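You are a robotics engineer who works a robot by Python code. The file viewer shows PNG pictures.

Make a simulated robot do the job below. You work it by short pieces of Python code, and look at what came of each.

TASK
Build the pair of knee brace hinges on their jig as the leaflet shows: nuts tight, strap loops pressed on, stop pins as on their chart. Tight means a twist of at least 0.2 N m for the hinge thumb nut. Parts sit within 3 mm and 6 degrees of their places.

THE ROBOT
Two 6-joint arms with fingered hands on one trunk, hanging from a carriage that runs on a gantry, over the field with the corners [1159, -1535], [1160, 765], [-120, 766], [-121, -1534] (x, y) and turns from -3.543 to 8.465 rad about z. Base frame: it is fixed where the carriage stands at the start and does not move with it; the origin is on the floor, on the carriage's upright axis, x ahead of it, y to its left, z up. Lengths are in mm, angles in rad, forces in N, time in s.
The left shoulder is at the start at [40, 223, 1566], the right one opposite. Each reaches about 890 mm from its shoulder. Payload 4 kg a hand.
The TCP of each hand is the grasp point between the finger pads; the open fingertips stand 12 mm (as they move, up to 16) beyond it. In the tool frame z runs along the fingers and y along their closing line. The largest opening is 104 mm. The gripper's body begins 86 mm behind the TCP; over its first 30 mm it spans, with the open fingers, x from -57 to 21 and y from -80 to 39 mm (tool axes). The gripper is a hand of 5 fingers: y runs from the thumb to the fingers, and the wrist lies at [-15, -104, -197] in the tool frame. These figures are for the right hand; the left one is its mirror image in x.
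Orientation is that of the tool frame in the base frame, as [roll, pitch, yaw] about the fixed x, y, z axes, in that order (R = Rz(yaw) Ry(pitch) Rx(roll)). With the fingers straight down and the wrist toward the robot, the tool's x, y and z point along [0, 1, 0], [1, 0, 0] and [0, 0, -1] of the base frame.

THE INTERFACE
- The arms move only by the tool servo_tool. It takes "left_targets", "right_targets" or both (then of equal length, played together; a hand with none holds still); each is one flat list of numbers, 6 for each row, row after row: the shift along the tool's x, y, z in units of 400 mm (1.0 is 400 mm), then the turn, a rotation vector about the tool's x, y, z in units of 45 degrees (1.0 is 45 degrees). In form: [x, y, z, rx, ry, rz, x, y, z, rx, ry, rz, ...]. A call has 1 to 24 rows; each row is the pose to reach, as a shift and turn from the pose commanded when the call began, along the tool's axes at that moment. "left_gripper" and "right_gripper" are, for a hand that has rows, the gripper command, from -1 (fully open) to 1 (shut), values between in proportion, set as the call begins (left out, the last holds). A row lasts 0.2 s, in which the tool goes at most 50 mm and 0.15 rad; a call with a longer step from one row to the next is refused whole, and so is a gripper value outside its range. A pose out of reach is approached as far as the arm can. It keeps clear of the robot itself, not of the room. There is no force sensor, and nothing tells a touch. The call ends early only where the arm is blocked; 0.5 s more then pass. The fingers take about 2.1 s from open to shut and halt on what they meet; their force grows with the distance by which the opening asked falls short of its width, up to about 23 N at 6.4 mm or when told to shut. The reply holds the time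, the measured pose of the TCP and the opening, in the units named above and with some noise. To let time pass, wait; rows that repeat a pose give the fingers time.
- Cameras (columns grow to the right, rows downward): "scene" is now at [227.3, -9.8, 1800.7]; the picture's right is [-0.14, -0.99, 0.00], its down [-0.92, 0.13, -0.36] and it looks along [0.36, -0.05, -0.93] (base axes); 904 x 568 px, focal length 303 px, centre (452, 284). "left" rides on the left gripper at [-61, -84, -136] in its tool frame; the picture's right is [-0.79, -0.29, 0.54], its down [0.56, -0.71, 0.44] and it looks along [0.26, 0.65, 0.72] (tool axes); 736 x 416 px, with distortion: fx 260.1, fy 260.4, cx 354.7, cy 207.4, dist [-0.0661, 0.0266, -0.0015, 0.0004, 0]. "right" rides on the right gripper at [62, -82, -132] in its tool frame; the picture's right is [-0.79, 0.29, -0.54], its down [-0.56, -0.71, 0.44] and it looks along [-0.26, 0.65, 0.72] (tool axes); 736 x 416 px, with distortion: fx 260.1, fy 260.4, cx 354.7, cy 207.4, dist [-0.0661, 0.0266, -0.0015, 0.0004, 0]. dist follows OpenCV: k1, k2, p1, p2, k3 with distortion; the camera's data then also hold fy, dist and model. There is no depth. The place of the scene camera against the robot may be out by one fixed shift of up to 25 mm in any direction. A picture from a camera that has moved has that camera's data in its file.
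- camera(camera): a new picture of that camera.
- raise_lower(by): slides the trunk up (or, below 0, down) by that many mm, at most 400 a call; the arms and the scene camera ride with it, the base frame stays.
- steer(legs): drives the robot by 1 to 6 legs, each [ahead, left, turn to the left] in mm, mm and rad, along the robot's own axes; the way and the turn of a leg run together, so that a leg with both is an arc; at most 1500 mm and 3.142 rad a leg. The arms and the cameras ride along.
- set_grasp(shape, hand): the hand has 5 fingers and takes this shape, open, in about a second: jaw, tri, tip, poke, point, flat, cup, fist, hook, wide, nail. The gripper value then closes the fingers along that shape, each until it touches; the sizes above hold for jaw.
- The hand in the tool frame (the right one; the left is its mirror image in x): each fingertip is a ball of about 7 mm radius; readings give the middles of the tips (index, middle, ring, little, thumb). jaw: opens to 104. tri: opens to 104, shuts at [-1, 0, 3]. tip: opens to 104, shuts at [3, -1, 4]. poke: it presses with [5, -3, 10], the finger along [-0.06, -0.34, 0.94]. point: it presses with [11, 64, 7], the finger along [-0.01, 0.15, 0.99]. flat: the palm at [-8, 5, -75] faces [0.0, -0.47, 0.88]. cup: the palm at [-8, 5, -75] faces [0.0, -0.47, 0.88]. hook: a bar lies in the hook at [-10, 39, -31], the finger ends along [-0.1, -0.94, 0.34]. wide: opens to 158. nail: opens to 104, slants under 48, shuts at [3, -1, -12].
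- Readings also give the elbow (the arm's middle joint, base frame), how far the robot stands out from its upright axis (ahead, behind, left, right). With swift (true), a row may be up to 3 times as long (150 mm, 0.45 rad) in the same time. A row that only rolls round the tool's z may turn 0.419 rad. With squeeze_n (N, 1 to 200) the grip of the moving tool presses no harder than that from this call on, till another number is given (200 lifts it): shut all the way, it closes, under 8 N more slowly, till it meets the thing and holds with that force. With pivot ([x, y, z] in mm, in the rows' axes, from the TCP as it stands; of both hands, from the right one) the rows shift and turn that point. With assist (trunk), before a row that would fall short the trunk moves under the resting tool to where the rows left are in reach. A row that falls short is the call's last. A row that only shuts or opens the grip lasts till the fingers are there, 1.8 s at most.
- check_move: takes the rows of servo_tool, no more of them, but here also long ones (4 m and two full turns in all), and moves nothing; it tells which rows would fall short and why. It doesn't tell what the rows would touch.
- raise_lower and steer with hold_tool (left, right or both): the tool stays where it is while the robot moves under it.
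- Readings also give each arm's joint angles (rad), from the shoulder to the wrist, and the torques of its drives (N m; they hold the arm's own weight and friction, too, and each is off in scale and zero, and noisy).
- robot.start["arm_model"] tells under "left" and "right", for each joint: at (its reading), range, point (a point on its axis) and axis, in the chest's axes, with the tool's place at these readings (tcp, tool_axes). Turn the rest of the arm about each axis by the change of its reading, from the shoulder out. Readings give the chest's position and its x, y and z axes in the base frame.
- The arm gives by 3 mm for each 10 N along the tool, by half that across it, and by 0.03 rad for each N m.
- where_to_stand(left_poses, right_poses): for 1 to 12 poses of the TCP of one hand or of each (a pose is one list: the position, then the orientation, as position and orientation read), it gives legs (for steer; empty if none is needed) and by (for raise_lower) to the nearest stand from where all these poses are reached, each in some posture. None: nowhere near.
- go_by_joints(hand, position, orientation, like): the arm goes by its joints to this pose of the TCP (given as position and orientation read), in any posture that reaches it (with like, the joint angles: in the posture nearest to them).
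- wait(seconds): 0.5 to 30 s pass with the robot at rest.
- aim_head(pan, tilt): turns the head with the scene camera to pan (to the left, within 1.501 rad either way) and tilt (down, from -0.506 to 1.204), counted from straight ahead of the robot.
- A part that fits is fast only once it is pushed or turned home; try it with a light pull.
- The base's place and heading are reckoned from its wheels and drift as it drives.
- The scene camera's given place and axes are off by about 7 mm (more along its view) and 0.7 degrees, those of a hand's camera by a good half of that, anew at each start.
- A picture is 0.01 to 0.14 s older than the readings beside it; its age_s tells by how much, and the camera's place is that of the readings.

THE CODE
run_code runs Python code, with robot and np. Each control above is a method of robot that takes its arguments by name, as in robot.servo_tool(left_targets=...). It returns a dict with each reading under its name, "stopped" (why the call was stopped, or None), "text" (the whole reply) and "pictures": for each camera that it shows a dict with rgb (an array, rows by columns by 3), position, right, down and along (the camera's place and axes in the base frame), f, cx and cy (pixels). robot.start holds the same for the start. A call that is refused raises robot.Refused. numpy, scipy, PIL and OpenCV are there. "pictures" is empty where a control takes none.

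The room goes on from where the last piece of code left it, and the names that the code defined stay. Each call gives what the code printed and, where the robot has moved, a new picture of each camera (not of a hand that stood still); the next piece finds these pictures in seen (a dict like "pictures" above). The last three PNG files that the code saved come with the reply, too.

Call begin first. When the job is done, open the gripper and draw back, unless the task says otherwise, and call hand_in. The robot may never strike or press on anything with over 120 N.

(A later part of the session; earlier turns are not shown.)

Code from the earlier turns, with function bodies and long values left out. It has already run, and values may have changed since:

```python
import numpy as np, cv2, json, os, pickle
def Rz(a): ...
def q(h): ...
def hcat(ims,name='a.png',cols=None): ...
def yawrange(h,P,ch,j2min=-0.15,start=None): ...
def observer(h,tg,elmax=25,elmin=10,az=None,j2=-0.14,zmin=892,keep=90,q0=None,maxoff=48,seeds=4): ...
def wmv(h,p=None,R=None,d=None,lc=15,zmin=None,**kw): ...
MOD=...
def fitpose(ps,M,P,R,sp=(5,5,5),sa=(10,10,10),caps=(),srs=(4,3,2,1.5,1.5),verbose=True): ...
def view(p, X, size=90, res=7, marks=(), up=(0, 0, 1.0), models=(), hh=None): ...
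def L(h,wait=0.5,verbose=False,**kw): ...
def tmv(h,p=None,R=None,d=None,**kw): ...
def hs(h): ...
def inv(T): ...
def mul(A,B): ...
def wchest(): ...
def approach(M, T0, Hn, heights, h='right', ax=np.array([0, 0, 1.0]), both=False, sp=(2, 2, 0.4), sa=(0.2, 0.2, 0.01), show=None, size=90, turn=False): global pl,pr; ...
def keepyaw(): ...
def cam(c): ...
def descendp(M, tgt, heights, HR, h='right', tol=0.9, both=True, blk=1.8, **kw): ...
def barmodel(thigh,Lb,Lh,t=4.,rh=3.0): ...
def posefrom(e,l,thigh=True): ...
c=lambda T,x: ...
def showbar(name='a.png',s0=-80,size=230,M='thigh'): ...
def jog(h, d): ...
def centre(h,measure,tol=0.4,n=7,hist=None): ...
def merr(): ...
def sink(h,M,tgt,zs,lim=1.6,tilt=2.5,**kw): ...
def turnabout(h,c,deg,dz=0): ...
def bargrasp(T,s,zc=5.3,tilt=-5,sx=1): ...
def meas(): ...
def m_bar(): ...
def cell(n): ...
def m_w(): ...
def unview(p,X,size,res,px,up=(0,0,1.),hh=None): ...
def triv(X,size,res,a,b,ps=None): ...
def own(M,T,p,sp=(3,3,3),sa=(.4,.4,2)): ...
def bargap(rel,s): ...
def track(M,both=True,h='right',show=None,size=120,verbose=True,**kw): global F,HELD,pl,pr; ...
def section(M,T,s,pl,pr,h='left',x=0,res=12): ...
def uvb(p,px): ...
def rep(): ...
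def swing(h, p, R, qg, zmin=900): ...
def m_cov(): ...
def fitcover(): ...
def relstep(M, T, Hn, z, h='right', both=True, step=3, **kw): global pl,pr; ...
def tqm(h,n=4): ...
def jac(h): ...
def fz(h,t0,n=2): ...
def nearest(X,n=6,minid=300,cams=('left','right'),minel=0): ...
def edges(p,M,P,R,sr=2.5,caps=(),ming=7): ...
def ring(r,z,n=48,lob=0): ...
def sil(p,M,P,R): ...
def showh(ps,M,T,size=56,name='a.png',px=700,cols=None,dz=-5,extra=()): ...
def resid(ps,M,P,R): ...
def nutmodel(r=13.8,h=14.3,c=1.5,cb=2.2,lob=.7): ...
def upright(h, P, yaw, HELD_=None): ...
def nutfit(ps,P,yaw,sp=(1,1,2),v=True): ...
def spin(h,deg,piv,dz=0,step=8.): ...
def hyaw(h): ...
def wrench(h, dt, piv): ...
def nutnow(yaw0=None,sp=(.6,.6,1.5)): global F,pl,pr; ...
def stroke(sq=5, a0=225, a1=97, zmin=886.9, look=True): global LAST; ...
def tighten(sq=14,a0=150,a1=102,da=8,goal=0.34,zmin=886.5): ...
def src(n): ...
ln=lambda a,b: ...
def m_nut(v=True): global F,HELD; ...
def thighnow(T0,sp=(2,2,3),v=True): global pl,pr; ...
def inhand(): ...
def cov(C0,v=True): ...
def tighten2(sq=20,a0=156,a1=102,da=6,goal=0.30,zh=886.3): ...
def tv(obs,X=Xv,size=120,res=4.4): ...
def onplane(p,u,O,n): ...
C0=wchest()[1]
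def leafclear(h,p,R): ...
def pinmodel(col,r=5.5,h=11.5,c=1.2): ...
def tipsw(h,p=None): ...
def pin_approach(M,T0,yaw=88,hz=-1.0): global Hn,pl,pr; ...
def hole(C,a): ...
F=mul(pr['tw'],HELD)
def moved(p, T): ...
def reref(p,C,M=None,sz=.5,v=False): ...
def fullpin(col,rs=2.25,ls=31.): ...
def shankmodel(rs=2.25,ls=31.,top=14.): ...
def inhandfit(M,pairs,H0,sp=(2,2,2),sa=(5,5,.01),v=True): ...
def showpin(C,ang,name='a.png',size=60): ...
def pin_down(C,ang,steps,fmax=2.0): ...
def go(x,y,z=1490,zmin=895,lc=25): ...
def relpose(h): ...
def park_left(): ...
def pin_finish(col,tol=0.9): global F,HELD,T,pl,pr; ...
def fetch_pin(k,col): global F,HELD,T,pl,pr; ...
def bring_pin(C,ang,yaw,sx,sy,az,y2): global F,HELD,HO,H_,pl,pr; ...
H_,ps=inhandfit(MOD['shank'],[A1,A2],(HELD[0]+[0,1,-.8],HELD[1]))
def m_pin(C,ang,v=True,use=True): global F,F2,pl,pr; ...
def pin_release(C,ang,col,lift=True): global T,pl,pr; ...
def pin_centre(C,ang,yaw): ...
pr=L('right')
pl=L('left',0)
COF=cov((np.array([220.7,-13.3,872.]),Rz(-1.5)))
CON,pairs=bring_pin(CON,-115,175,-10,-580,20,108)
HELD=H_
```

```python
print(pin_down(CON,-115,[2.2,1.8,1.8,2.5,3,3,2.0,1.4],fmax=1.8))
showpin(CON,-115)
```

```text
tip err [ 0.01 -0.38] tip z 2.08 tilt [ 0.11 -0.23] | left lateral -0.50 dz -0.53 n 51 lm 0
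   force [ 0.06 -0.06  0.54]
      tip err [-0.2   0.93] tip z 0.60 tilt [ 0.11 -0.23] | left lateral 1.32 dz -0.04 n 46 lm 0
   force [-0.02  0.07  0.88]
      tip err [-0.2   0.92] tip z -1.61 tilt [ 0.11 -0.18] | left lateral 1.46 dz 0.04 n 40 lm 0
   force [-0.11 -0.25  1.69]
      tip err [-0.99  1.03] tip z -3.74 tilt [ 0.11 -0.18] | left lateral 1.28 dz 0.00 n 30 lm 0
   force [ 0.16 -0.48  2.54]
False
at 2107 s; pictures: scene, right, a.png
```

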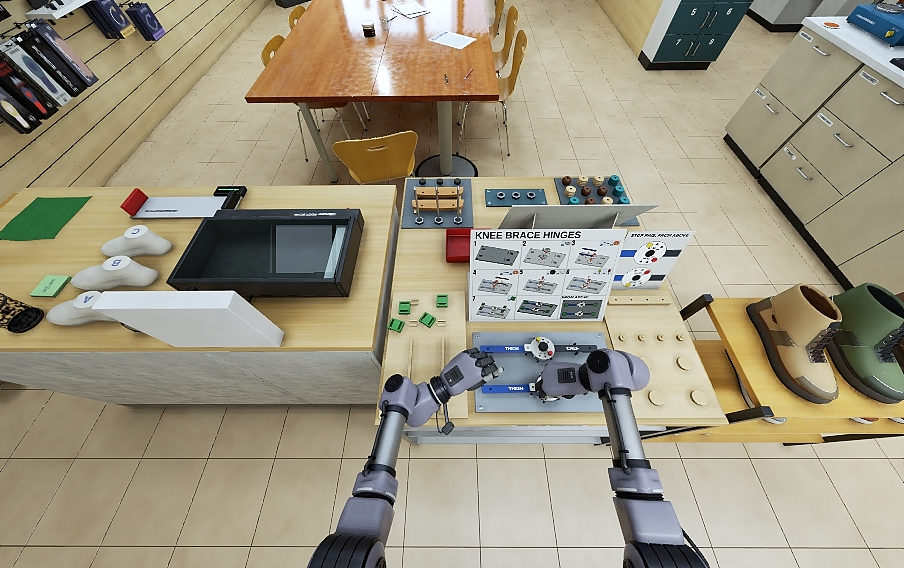

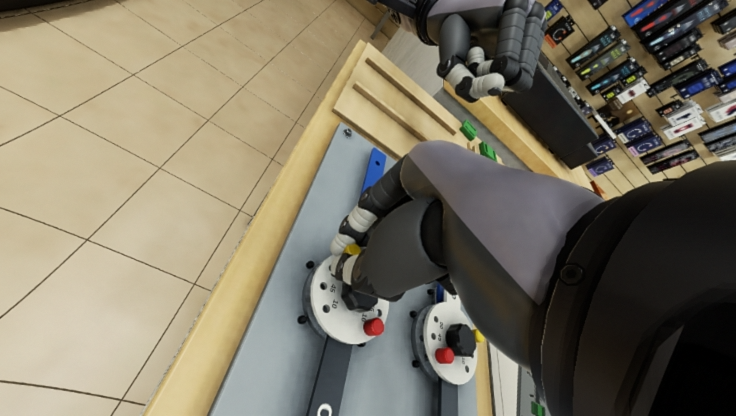

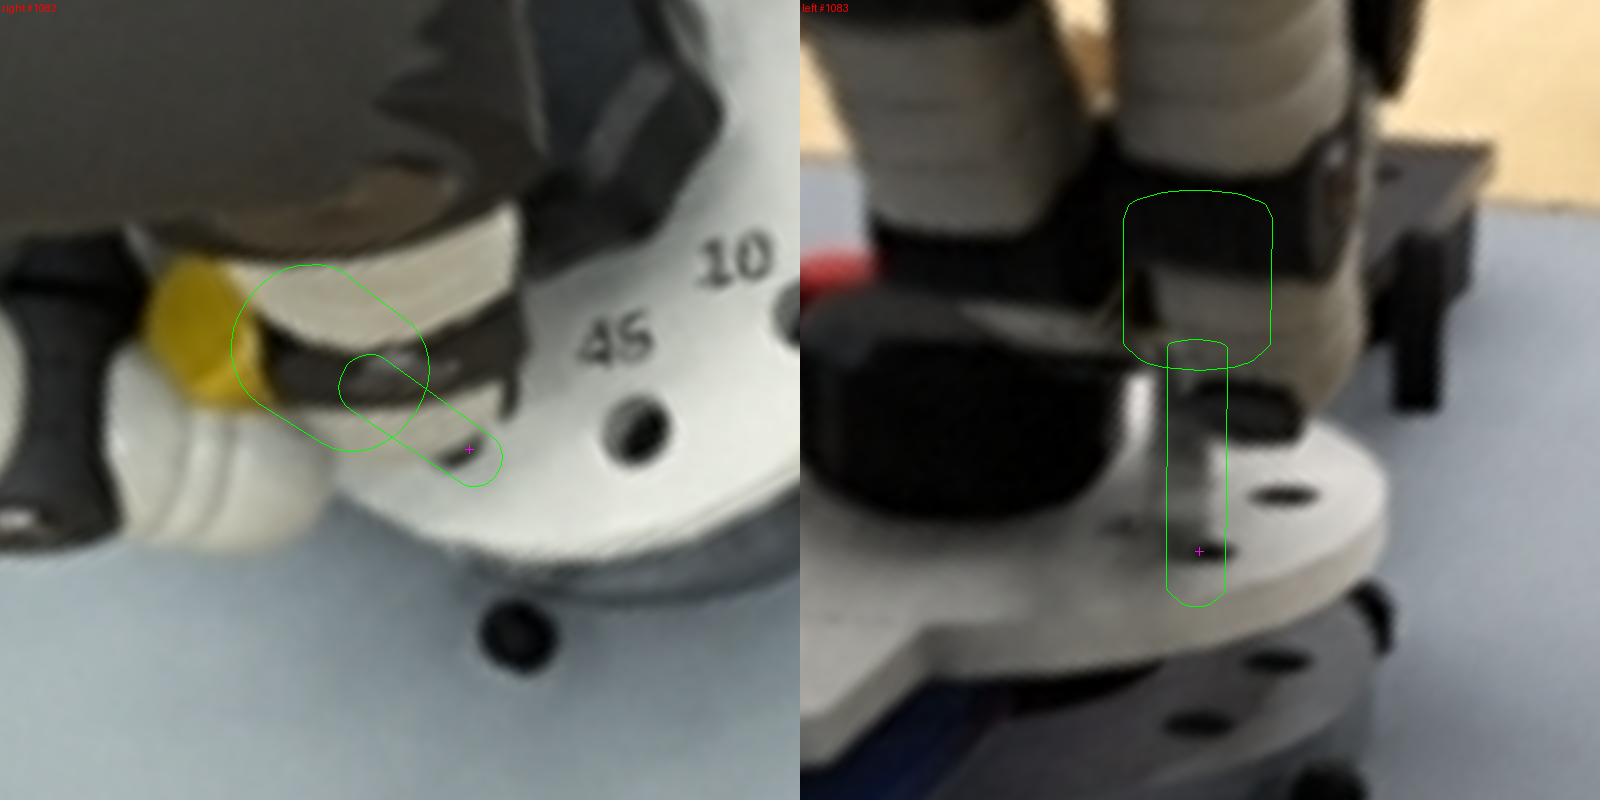

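```python
wmv('right',d=[0,0,4],step=1.5); wmv('right',d=[0,0,21],step=4)
pr=reref(L('right'),CON,v=True); pl=L('left',0); A1=(pr,pl); hs('right')
spin('right',-65,(-1.7,1.0)); pr=reref(L('right'),CON,v=True); pl=L('left',0); A2=(pr,pl)
best=None
for dz in (-3,-4.5,-6):
    H1,ps=inhandfit(MOD['shank'],[A1,A2],(HELD[0]+[0,0,dz],HELD[1])); r_=resid(ps,MOD['shank'],*H1)[0]
    if best is None or r_<best[0]: best=(r_,H1)
H_=best[1]; ps=[moved(pr,inv(pr['tw']))]+ps
hcat([view(p,H_[0]+[0,0,15],50,10,marks=sil(p,MOD['red'],*H_),up=(0,0,-1.)) for p in ps],'a.png',3)
```

```text
reref [-0.46  0.66  0.15] 58
right t 2109.2 meas-cmd [1.27 2.25 0.14] [ 0.03  0.23 -0.15] w 0.6 tq [11.29  2.15  7.42  0.08 -0.04 -0.09] tips [[6.6, 8.2, 4.0], [-10.0, 3.0, 2.6], [-1.0, -4.7, 1.9]]
      reref [ 0.27 -0.18  0.42] 80
   in hand [-2.46  4.2  -3.2 ] tip [-3.08  2.29 27.73] axis [1.13 3.53] n [58, 61] res [ 0.31 -0.09]
   in hand [-2.41  4.08 -3.15] tip [-3.11  2.35 27.79] axis [1.3 3.2] n [60, 61] res [ 0.32 -0.1 ]
   in hand [-1.14  4.8  -5.28] tip [-3.5   2.26 25.52] axis [4.36 4.7 ] n [56, 55] res [ 0.26 -0.09]
at 2112 s; pictures: scene, right, a.png
```

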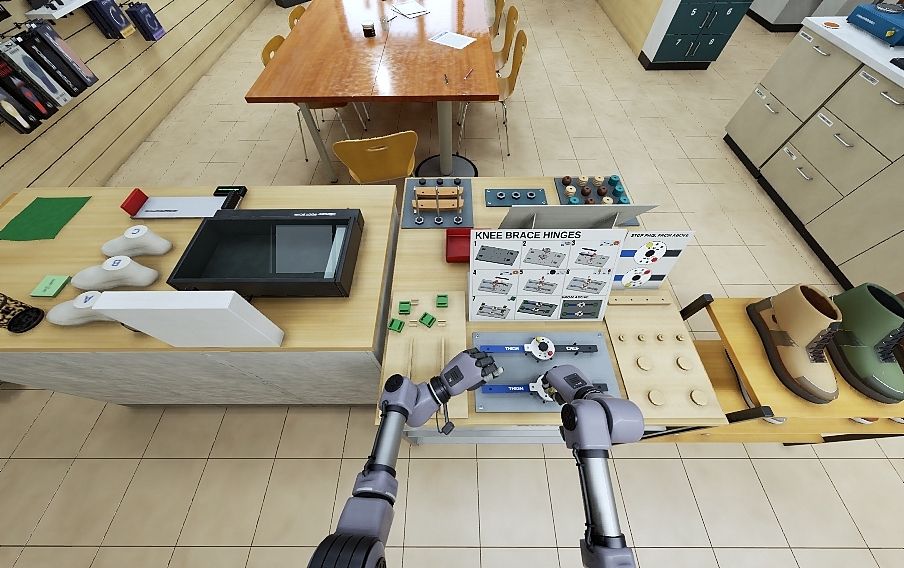

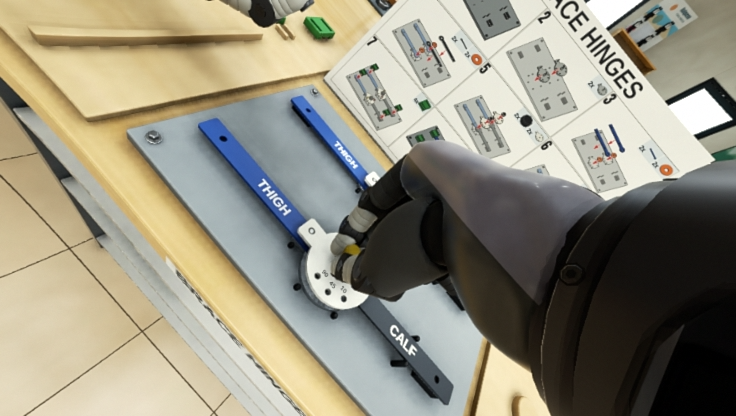

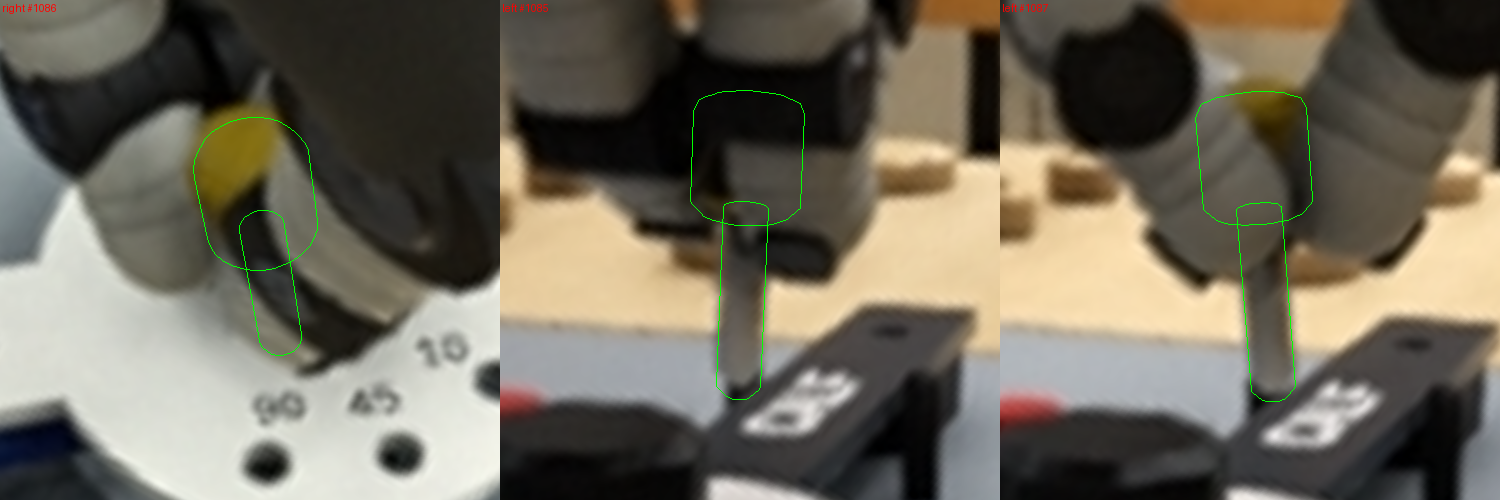

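```python
wmv('right',d=[0,0,9],step=3); pr=reref(L('right'),CON,v=True); pl=L('left',0); A2=(pr,pl)
spin('right',70,(-1.7,1.0)); pr=reref(L('right'),CON,v=True); pl=L('left',0); A1=(pr,pl); hs('right')
H_,ps=inhandfit(MOD['shank'],[A1,A2],(H_[0]+[0,0,-1],H_[1]))
ps=[moved(pr,inv(pr['tw']))]+ps
hcat([view(p,H_[0]+[0,0,15],50,10,marks=sil(p,MOD['red'],*H_),up=(0,0,-1.)) for p in ps],'a.png',3)
```

```text
reref [ 0.09 -0.21  0.5 ] 71
      reref [-0.18  0.27  0.27] 67
right t 2116.2 meas-cmd [0.72 1.37 0.94] [-0.11  0.23 -0.05] w 0.0 tq [11.7   1.58  7.45  0.09 -0.05 -0.06] tips [[5.8, 7.5, 2.6], [-9.7, 1.8, 2.6], [-1.0, -4.7, 1.9]]
   in hand [-0.53  5.46 -6.57] tip [-3.56  2.3  24.12] axis [5.61 5.83] n [48, 49] res [ 0.22 -0.01]
at 2116 s; pictures: scene, right, a.png
```

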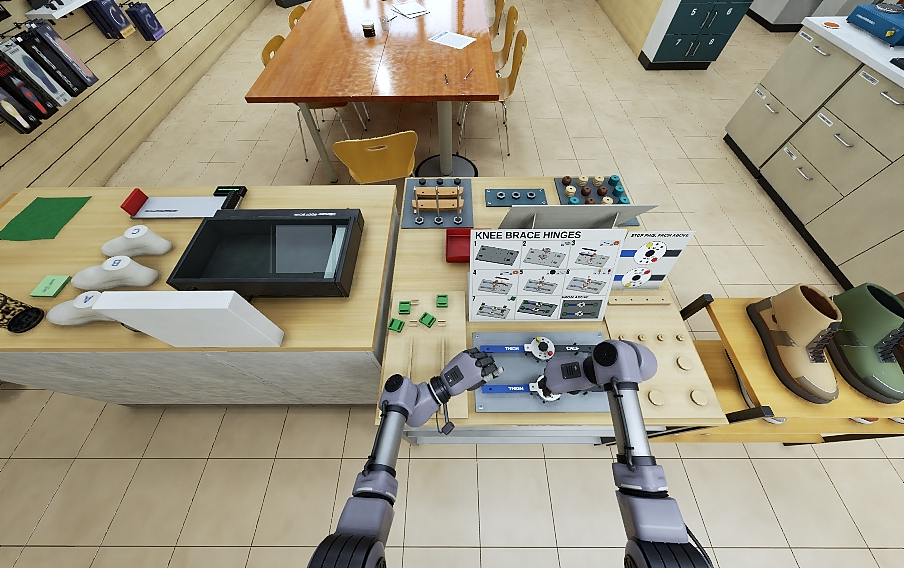

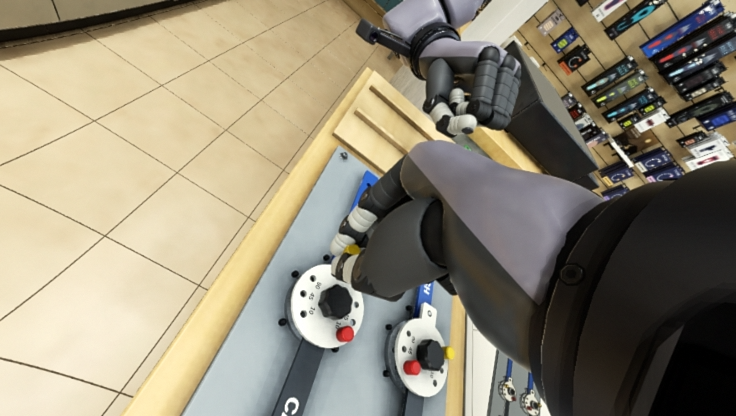

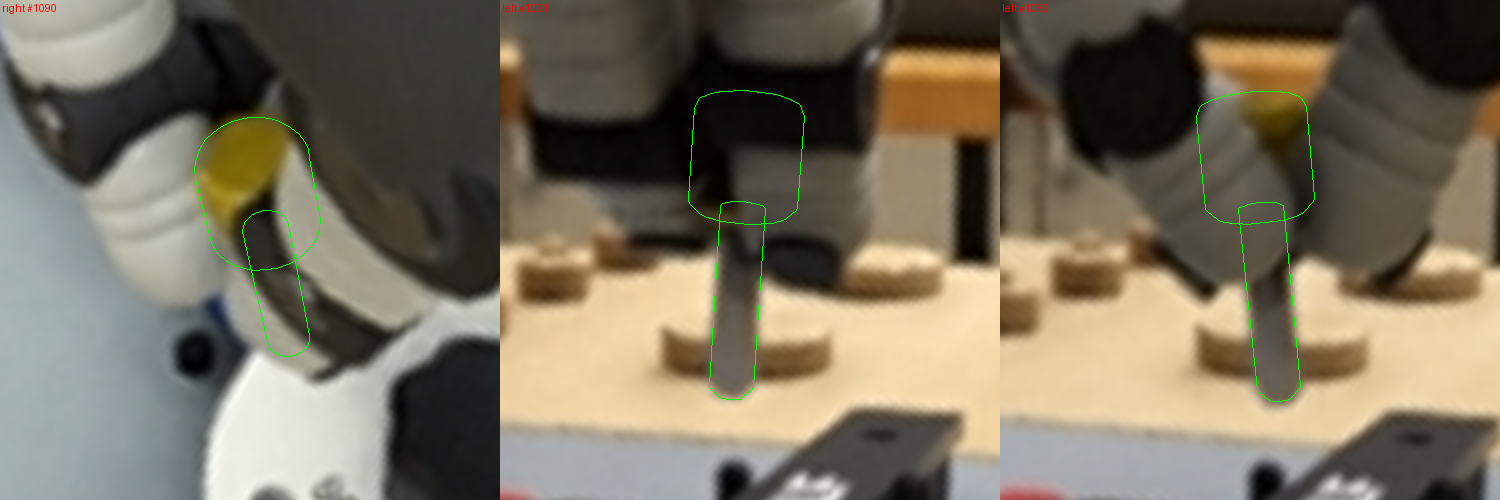

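```python
HELD=H_
def m_pin(C,ang,v=True,use=True):
    global pr,pl,F,F2
    pr=reref(L('right'),C); pl=L('left',0); F=mul(pr['tw'],HELD); Hh=hole(C,ang); tip=F[0]+F[1]@[0,0,-30]; Ms=dict(MOD['shank'],zlow=Hh[2]+0.8); b=dict(pl,caps=[])
    F2=fitpose([b],Ms,*F,sp=(1,1,.5),sa=(1,1,.01),srs=(2.5,2,1.5),verbose=False); t2=F2[0]+F2[1]@[0,0,-30]; n_=len(edges(b,Ms,*F2,1.)[0])
    vd=(Hh-pl['position'])[:2]; vd/=np.linalg.norm(vd); lat=np.array([-vd[1],vd[0]]); dl=(t2-tip)[:2]@lat; e=(tip-Hh)[:2]+(lat*np.clip(dl,-2,2) if n_>20 and use else 0)
    if v: print('      tip err',e,'tip z %.2f'%(tip[2]-1-Hh[2]),'tilt',np.degrees(F[1][:2,2]),'| left lateral %.2f dz %.2f n %d'%(dl,(t2-tip)[2],n_),'lm',pr['nlm'])
    return e
HO=hole(CON,-115)
tmv('right',*upright('right',HO+[0,0,31+14],175),step=5); m_pin(CON,-115); showpin(CON,-115,'b.png')
p_,R_=upright('right',HO+[0,0,31+2.0],175); wmv('right',d=p_-pr['tw'][0],step=3)
ok=centre('right',lambda:m_pin(CON,-115),tol=0.4,n=7); showpin(CON,-115); hs('right')
```

```text
tip err [ 1.03 -0.5 ] tip z 14.11 tilt [-0.52 -0.2 ] | left lateral 0.02 dz -0.76 n 25 lm 0
      tip err [-0.93  0.04] tip z 2.39 tilt [-0.53 -0.18] | left lateral -1.01 dz -0.18 n 45 lm 0
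   centre 0 err [-0.93  0.04]
      tip err [1.02 0.2 ] tip z 0.74 tilt [-0.52 -0.2 ] | left lateral 0.40 dz -0.24 n 45 lm 0
   centre 1 err [1.02 0.2 ]
      tip err [0.93 0.13] tip z 0.62 tilt [-0.52 -0.2 ] | left lateral 0.42 dz 0.25 n 46 lm 0
   centre 2 err [0.93 0.13]
      tip err [-0.82  0.78] tip z 2.57 tilt [-0.54 -0.17] | left lateral -0.96 dz -0.29 n 42 lm 0
   centre 3 err [-0.82  0.78]
      tip err [-1.06 -0.73] tip z 2.15 tilt [-0.54 -0.18] | left lateral -1.00 dz -1.38 n 57 lm 0
   centre 4 err [-1.06 -0.73]
      tip err [ 0.03 -0.75] tip z 2.75 tilt [-0.53 -0.18] | left lateral -0.73 dz -0.47 n 41 lm 0
   centre 5 err [ 0.03 -0.75]
      tip err [1.06 1.18] tip z 1.73 tilt [-0.52 -0.22] | left lateral 0.78 dz -0.12 n 42 lm 0
   centre 6 err [1.06 1.18]
right t 2128.3 meas-cmd [2.08 1.62 1.48] [ 0.08 -0.29  0.1 ] w 0.0 tq [12.66  2.91  7.2   0.23 -0.05 -0.09] tips [[5.8, 7.5, 2.6], [-9.7, 1.8, 2.6], [-1.0, -4.7, 1.9]]
at 2128 s; pictures: scene, right, b.png, a.png
```

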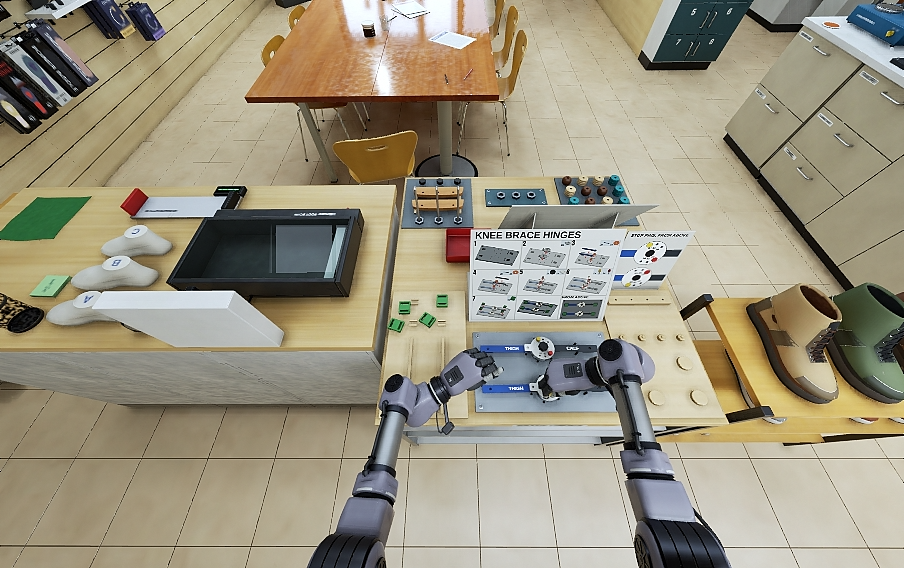

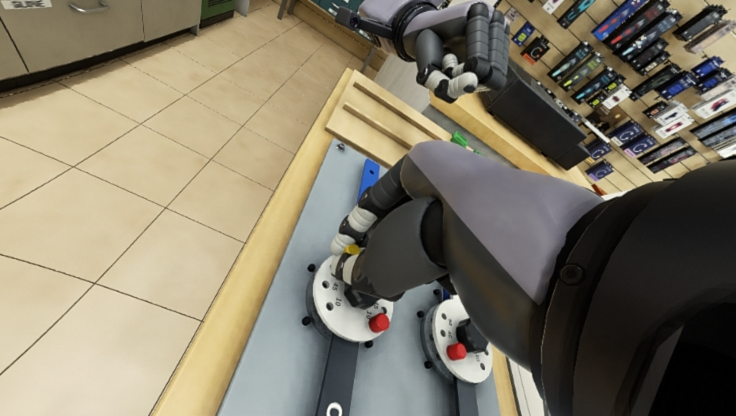

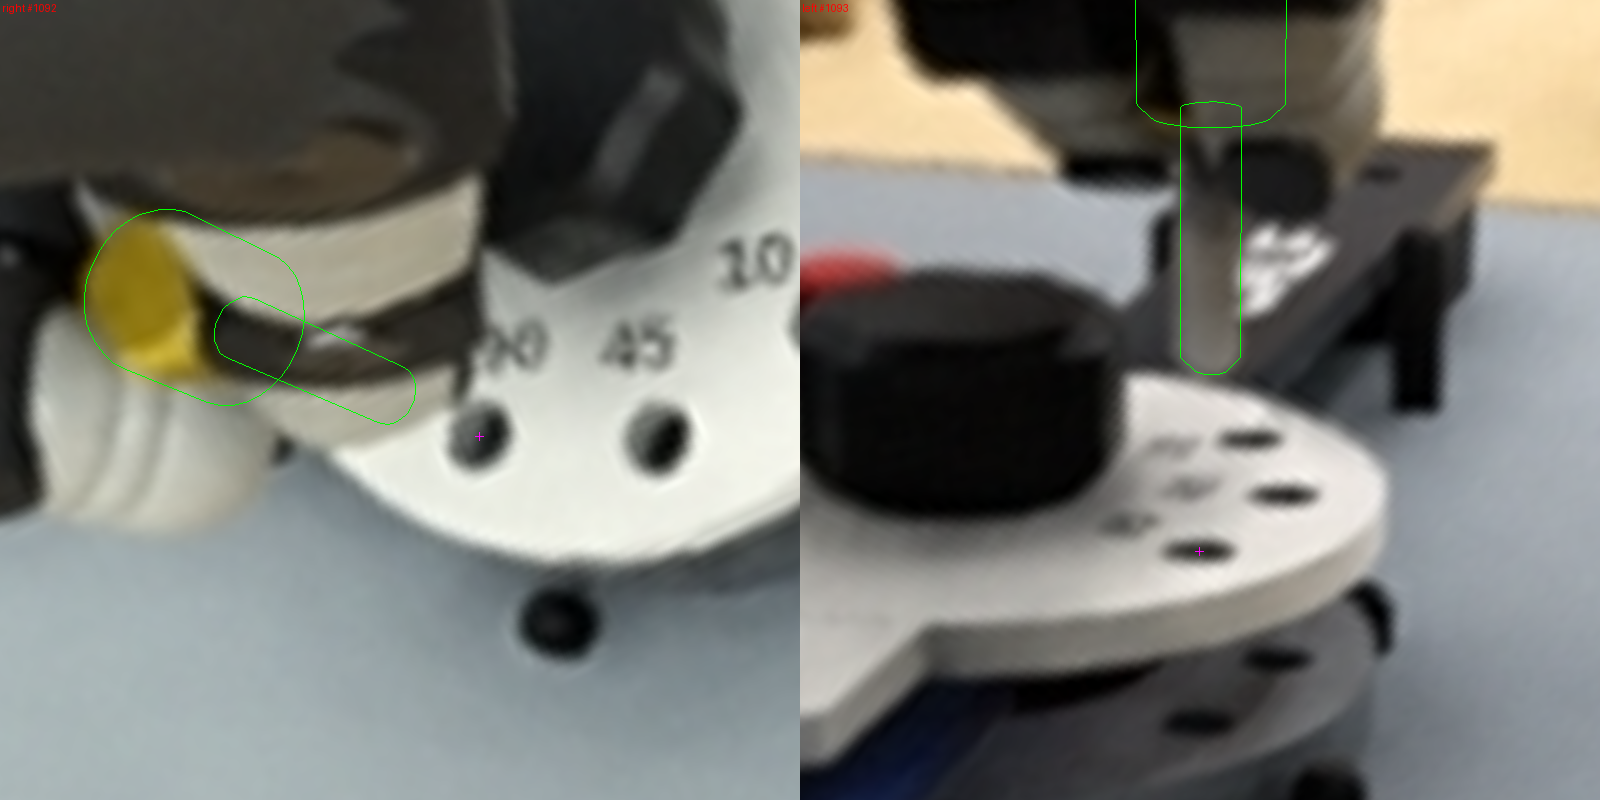

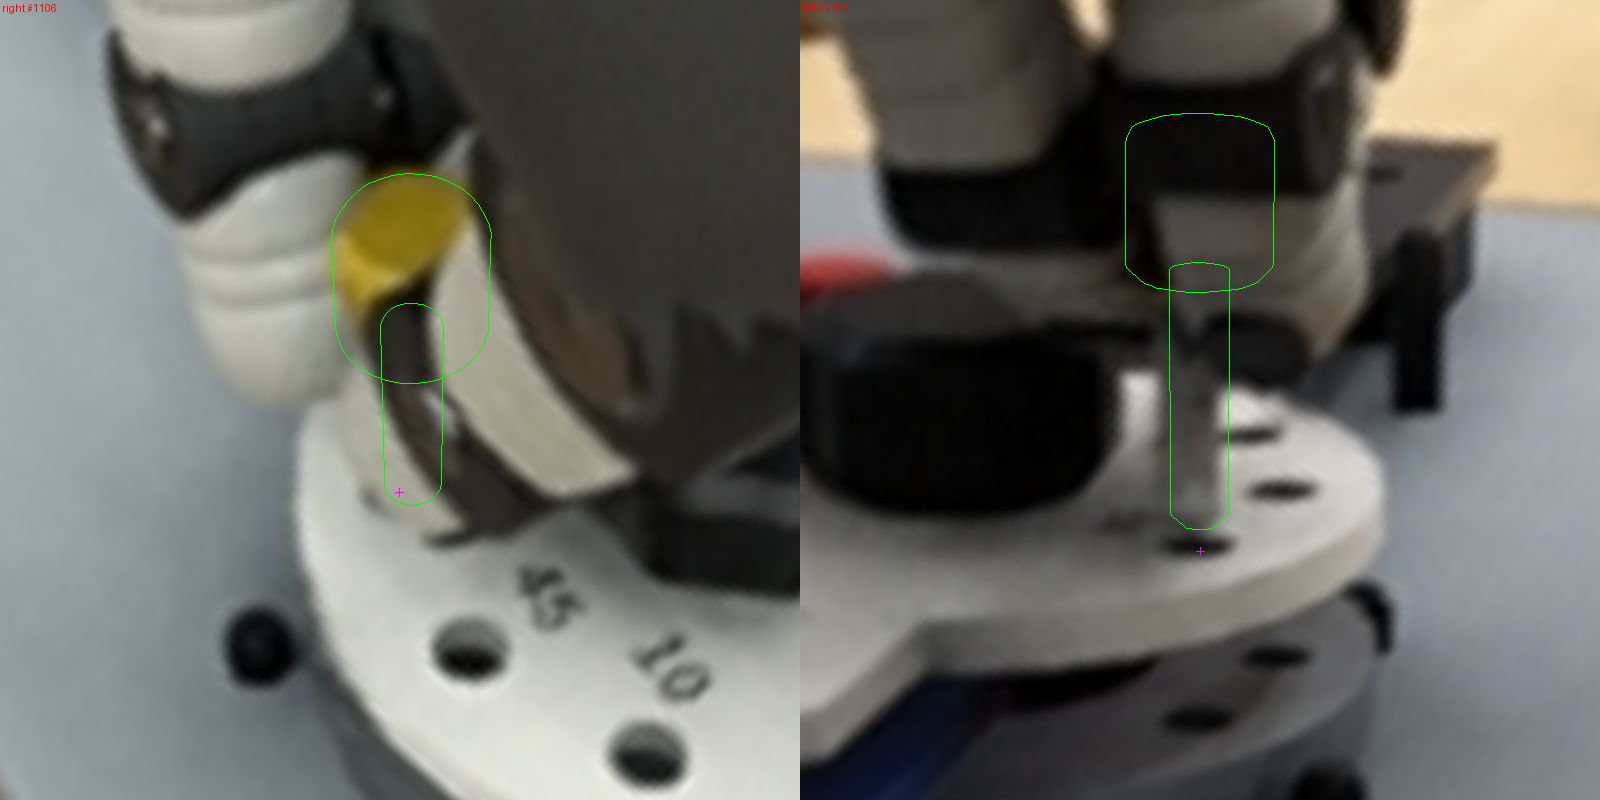

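```python
wmv('right',d=[0,0,6],step=2); wmv('right',d=[0,0,26],step=6)
spin('right',-60,(-1.7,3.0))
for sx in (-40,-60,-80): print(sx,yawrange('right',[209,-148.5,900],(np.array([sx,-570,1490.]),C0)))
go(-65,-570,zmin=890)
o=observer('left',HO+[0,0,8],zmin=902,maxoff=42,az=(12,3),q0=q('left'),seeds=1,elmax=24); wmv('left',*o,zmin=897)
tmv('right',*upright('right',HO+[0,0,31+28],92),step=10)
pr=L('right'); pl=L('left',0); CON=cov(CON); HO=hole(CON,-115); A2=(pr,pl)
spin('right',75,(-1.7,3.0)); pr=reref(L('right'),CON,v=True); pl=L('left',0); A1=(pr,pl); spin('right',-75,(-1.7,3.0)); hs('right')
H_,ps=inhandfit(MOD['shank'],[A1,A2],HELD)
ps=[moved(pr,inv(pr['tw']))]+ps
hcat([view(p,H_[0]+[0,0,15],50,10,marks=sil(p,MOD['red'],*H_),up=(0,0,-1.)) for p in ps],'a.png',3)
```

```text
-40 [[80, 260]]
-60 [[-70, -60], [60, 260]]
-80 [[-80, -50], [40, 260]]
stand [ -65.09 -570.26 1488.92] hd 89.28
  reloc right n 41 med 0.04 dp [ 0.36 -0.47 -0.06] [ 0.05  0.   -0.08]
  reloc left n 41 med 0.07 dp [ 0.88 -1.19 -0.15] [-0.05  0.04 -0.09]
  WB yaw -0.05 shift at the jig [ 0.17  0.5  -0.58] chest [ -65.15 -570.86 1488.82]
observer left p [ 29.54 -75.39 977.98] d 308 px 590 249 el 15 az 9 cost 228 zmin 902 x range -270.0 48.0 q [ 0.3  -0.14  0.    0.86  1.83 -1.18 -2.15]
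      cover [ 219.92 -124.55  872.  ] [ 0.14 -0.21 -1.19] n 309 res 0.30
      reref [ 0.92 -0.23 -0.06] 72
right t 2143.7 meas-cmd [-1.54  0.22 -0.51] [-0.17  0.16 -0.11] w 0.0 tq [ 5.62  1.17  7.69 -0.72  0.71 -0.13] tips [[6.3, 9.0, 4.0], [-9.7, 1.8, 2.6], [-0.4, -3.2, 1.8]]
   in hand [-0.94  6.45 -5.07] tip [-3.97  3.24 25.61] axis [5.59 5.93] n [53, 49] res [ 0.12 -0.02]
at 2144 s; pictures: scene, right, left, a.png
```

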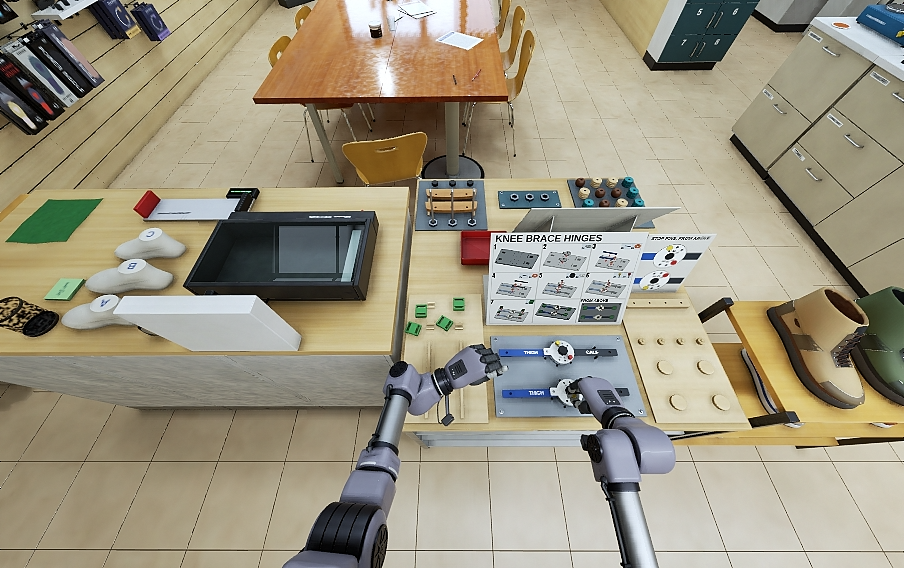

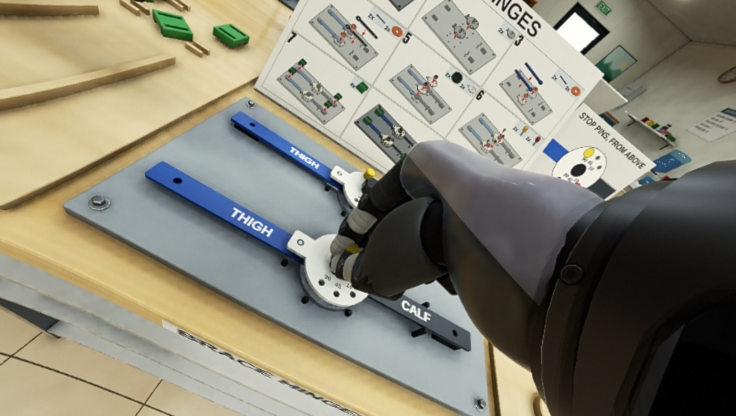

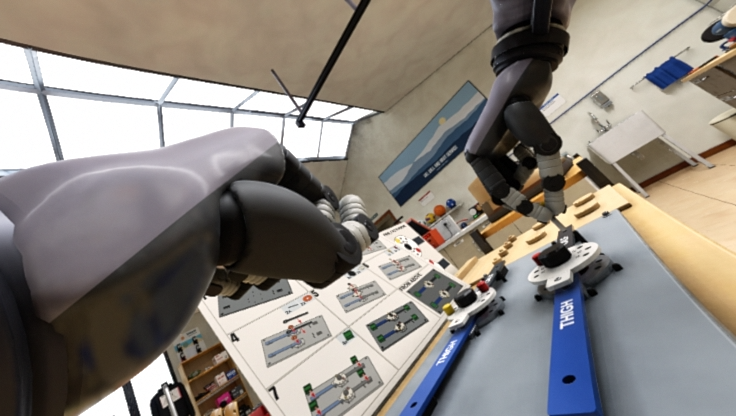

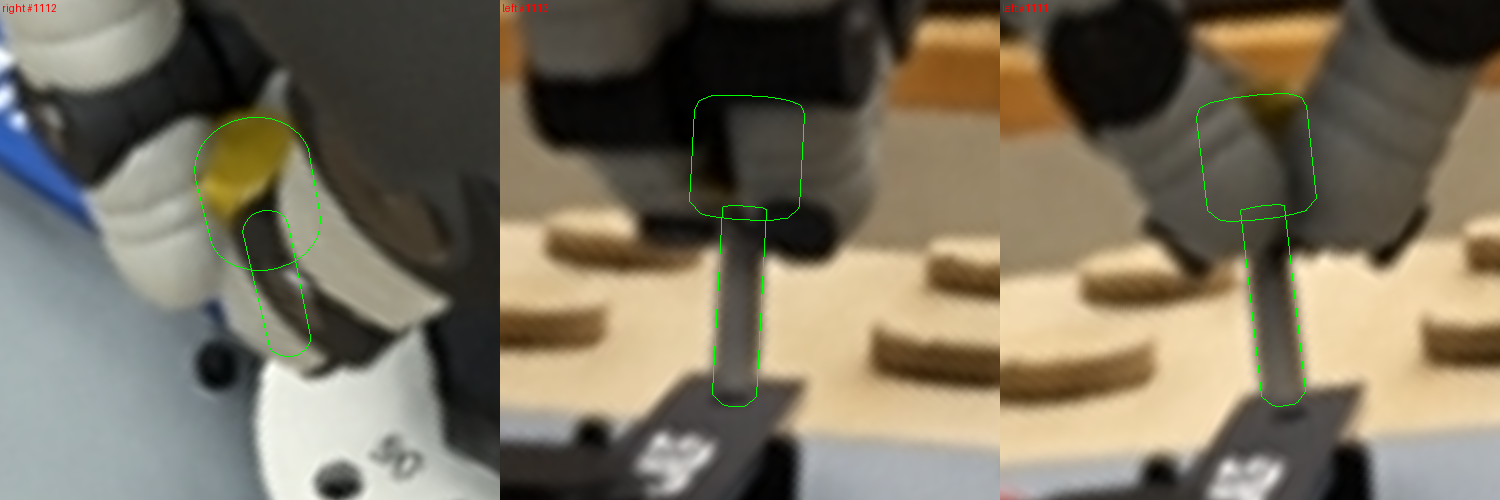

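```python
HELD=(np.array([-0.75,6.0,-6.5]),H_[1])
def reref(p,C,M=None,sz=.5,v=False,sxy=3.):
    if p['nlm']>25: sxy=.4; sz=.3
    C1=fitpose([p],M or MOD['cover'],*C,sp=(sxy,sxy,sz),sa=(.1,.1,.25),verbose=False)
    if v: print('      reref',C1[0]-C[0],len(edges(p,M or MOD['cover'],*C1,1.)[0]))
    return moved(p,mul(C,inv(C1)))
L('right'); tmv('right',*upright('right',HO+[0,0,31+12],92),step=5); m_pin(CON,-115)
p_,R_=upright('right',HO+[0,0,31+3.0],92); wmv('right',d=p_-pr['tw'][0],step=3)
ok=centre('right',lambda:m_pin(CON,-115),tol=0.4,n=6); showpin(CON,-115); print(ok)
```

```text
tip err [-0.11  0.14] tip z 12.01 tilt [-0.35 -0.25] | left lateral 0.19 dz -0.91 n 24 lm 74
      tip err [ 0.8  -0.56] tip z 2.76 tilt [-0.35 -0.25] | left lateral -0.62 dz -0.33 n 34 lm 73
   centre 0 err [ 0.8  -0.56]
      tip err [-0.33  0.51] tip z 2.82 tilt [-0.33 -0.26] | left lateral -0.51 dz -0.32 n 36 lm 72
   centre 1 err [-0.33  0.51]
      tip err [-0.23  0.46] tip z 3.87 tilt [-0.35 -0.22] | left lateral -0.55 dz -0.54 n 36 lm 72
   centre 2 err [-0.23  0.46]
      tip err [-0.22 -0.54] tip z 3.56 tilt [-0.34 -0.24] | left lateral -0.57 dz -0.30 n 31 lm 73
   centre 3 err [-0.22 -0.54]
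      tip err [-0.26  0.32] tip z 3.53 tilt [-0.35 -0.23] | left lateral -0.58 dz -0.50 n 34 lm 72
   centre 4 err [-0.26  0.32]
True
at 2153 s; pictures: scene, right, a.png
```

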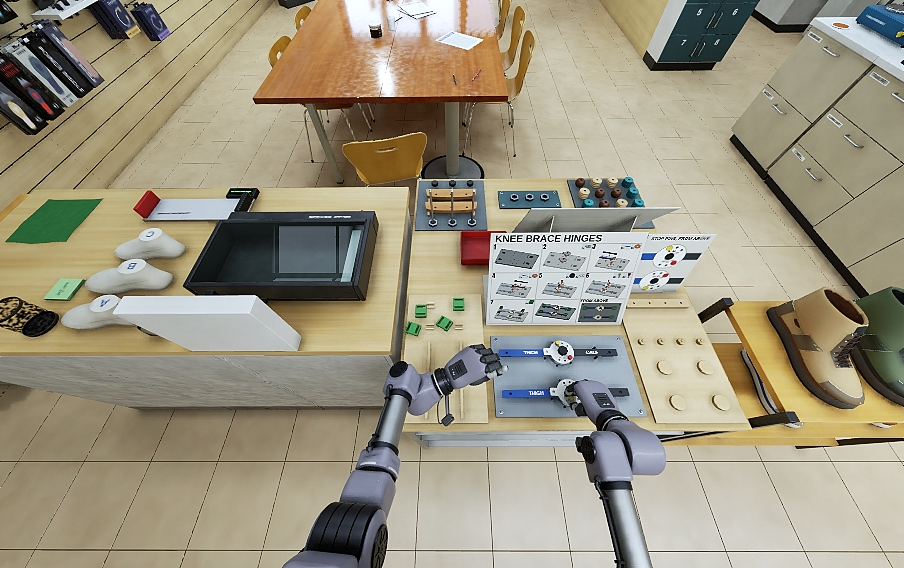

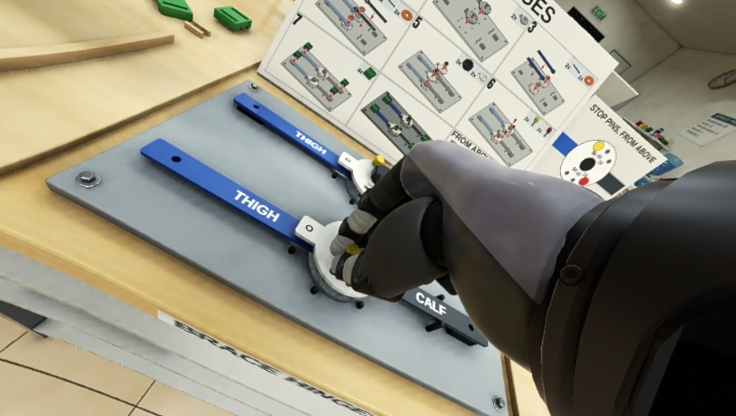

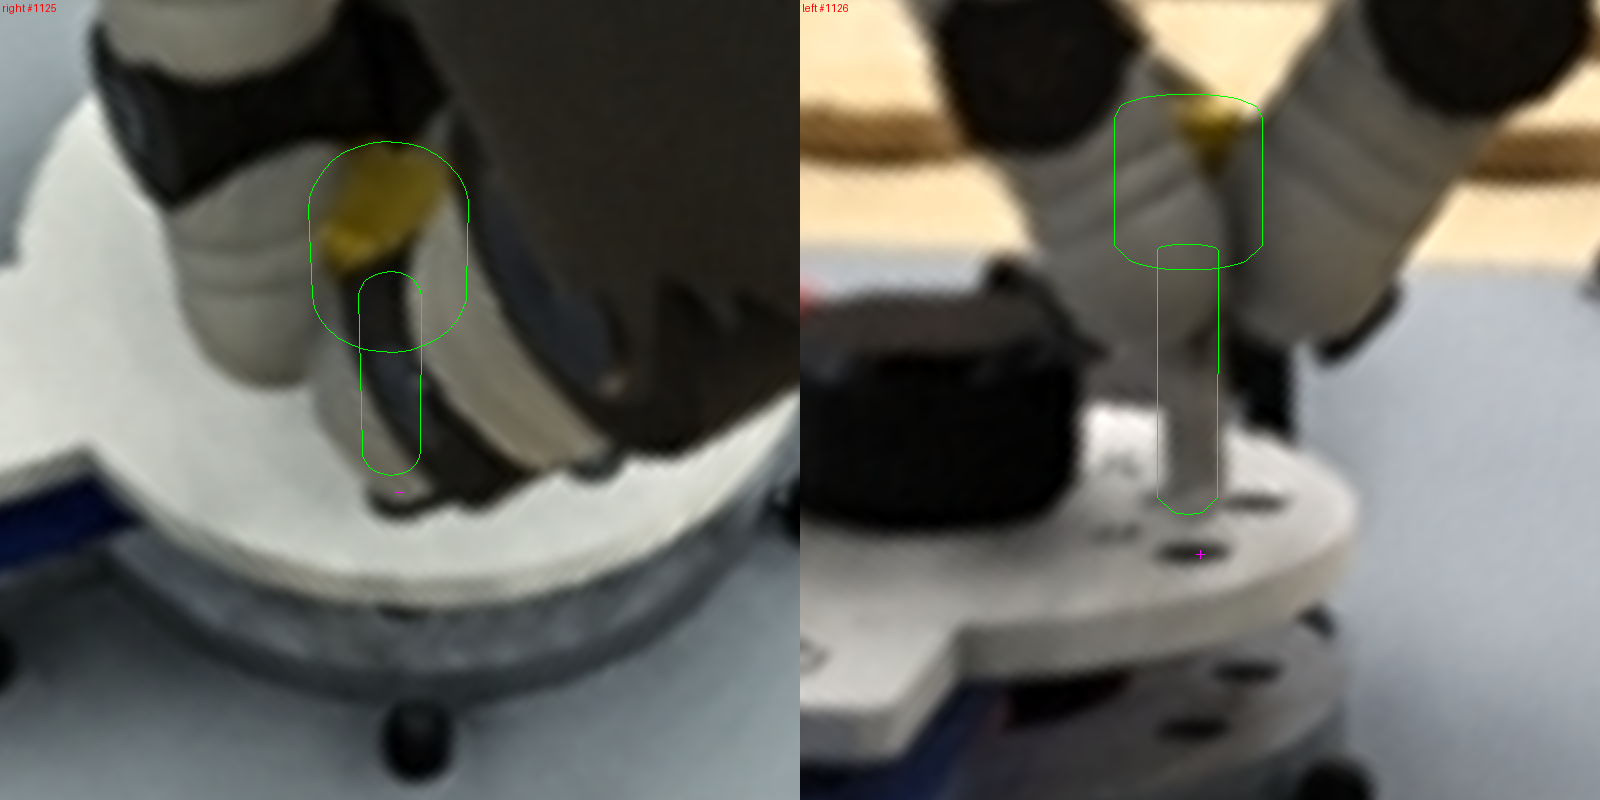

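```python
HELD=(HELD[0]+[0,-0.55,0],HELD[1]); CON=(CON[0]+[0,0.3,0],CON[1])
t0=tqm('right',4); inside=False
for k in range(9):
    wmv('right',d=[0,0,-1.4],step=1.4); f,dt=fz('right',t0,3); e_=m_pin(CON,-115); tz=(F[0]+F[1]@[0,0,-31])[2]-HO[2]; print('   force',f)
    if f[2]>1.3 or np.hypot(f[0],f[1])>2: break
    if tz>0.6 and np.hypot(*e_)>0.7:
        centre('right',lambda:m_pin(CON,-115),tol=0.45,n=4); t0=tqm('right',4)
    if tz<-6.5: break
showpin(CON,-115)
```

```text
tip err [-0.25 -0.09] tip z 2.34 tilt [-0.34 -0.22] | left lateral -0.11 dz -0.32 n 35 lm 73
   force [ 0.05  0.11 -0.18]
      tip err [-0.29 -1.03] tip z 1.32 tilt [-0.35 -0.21] | left lateral -0.01 dz -0.82 n 33 lm 73
   force [-0.06  0.02  0.03]
      tip err [-0.29 -1.02] tip z 1.32 tilt [-0.35 -0.21] | left lateral 0.00 dz -0.70 n 33 lm 73
   centre 0 err [-0.29 -1.02]
      tip err [-0.24  0.62] tip z 1.05 tilt [-0.34 -0.23] | left lateral -0.13 dz -0.08 n 41 lm 73
   centre 1 err [-0.24  0.62]
      tip err [-0.26  1.19] tip z 0.75 tilt [-0.34 -0.27] | left lateral 0.06 dz -0.00 n 42 lm 73
   centre 2 err [-0.26  1.19]
      tip err [-0.3  0. ] tip z 0.89 tilt [-0.35 -0.23] | left lateral -0.03 dz -0.28 n 7 lm 73
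   centre 3 err [-0.3  0. ]
      tip err [-0.19  0.14] tip z 0.42 tilt [-0.36 -0.23] | left lateral -0.06 dz -0.36 n 9 lm 73
   force [-0.03 -0.62  2.24]
at 2170 s; pictures: scene, right, a.png
```

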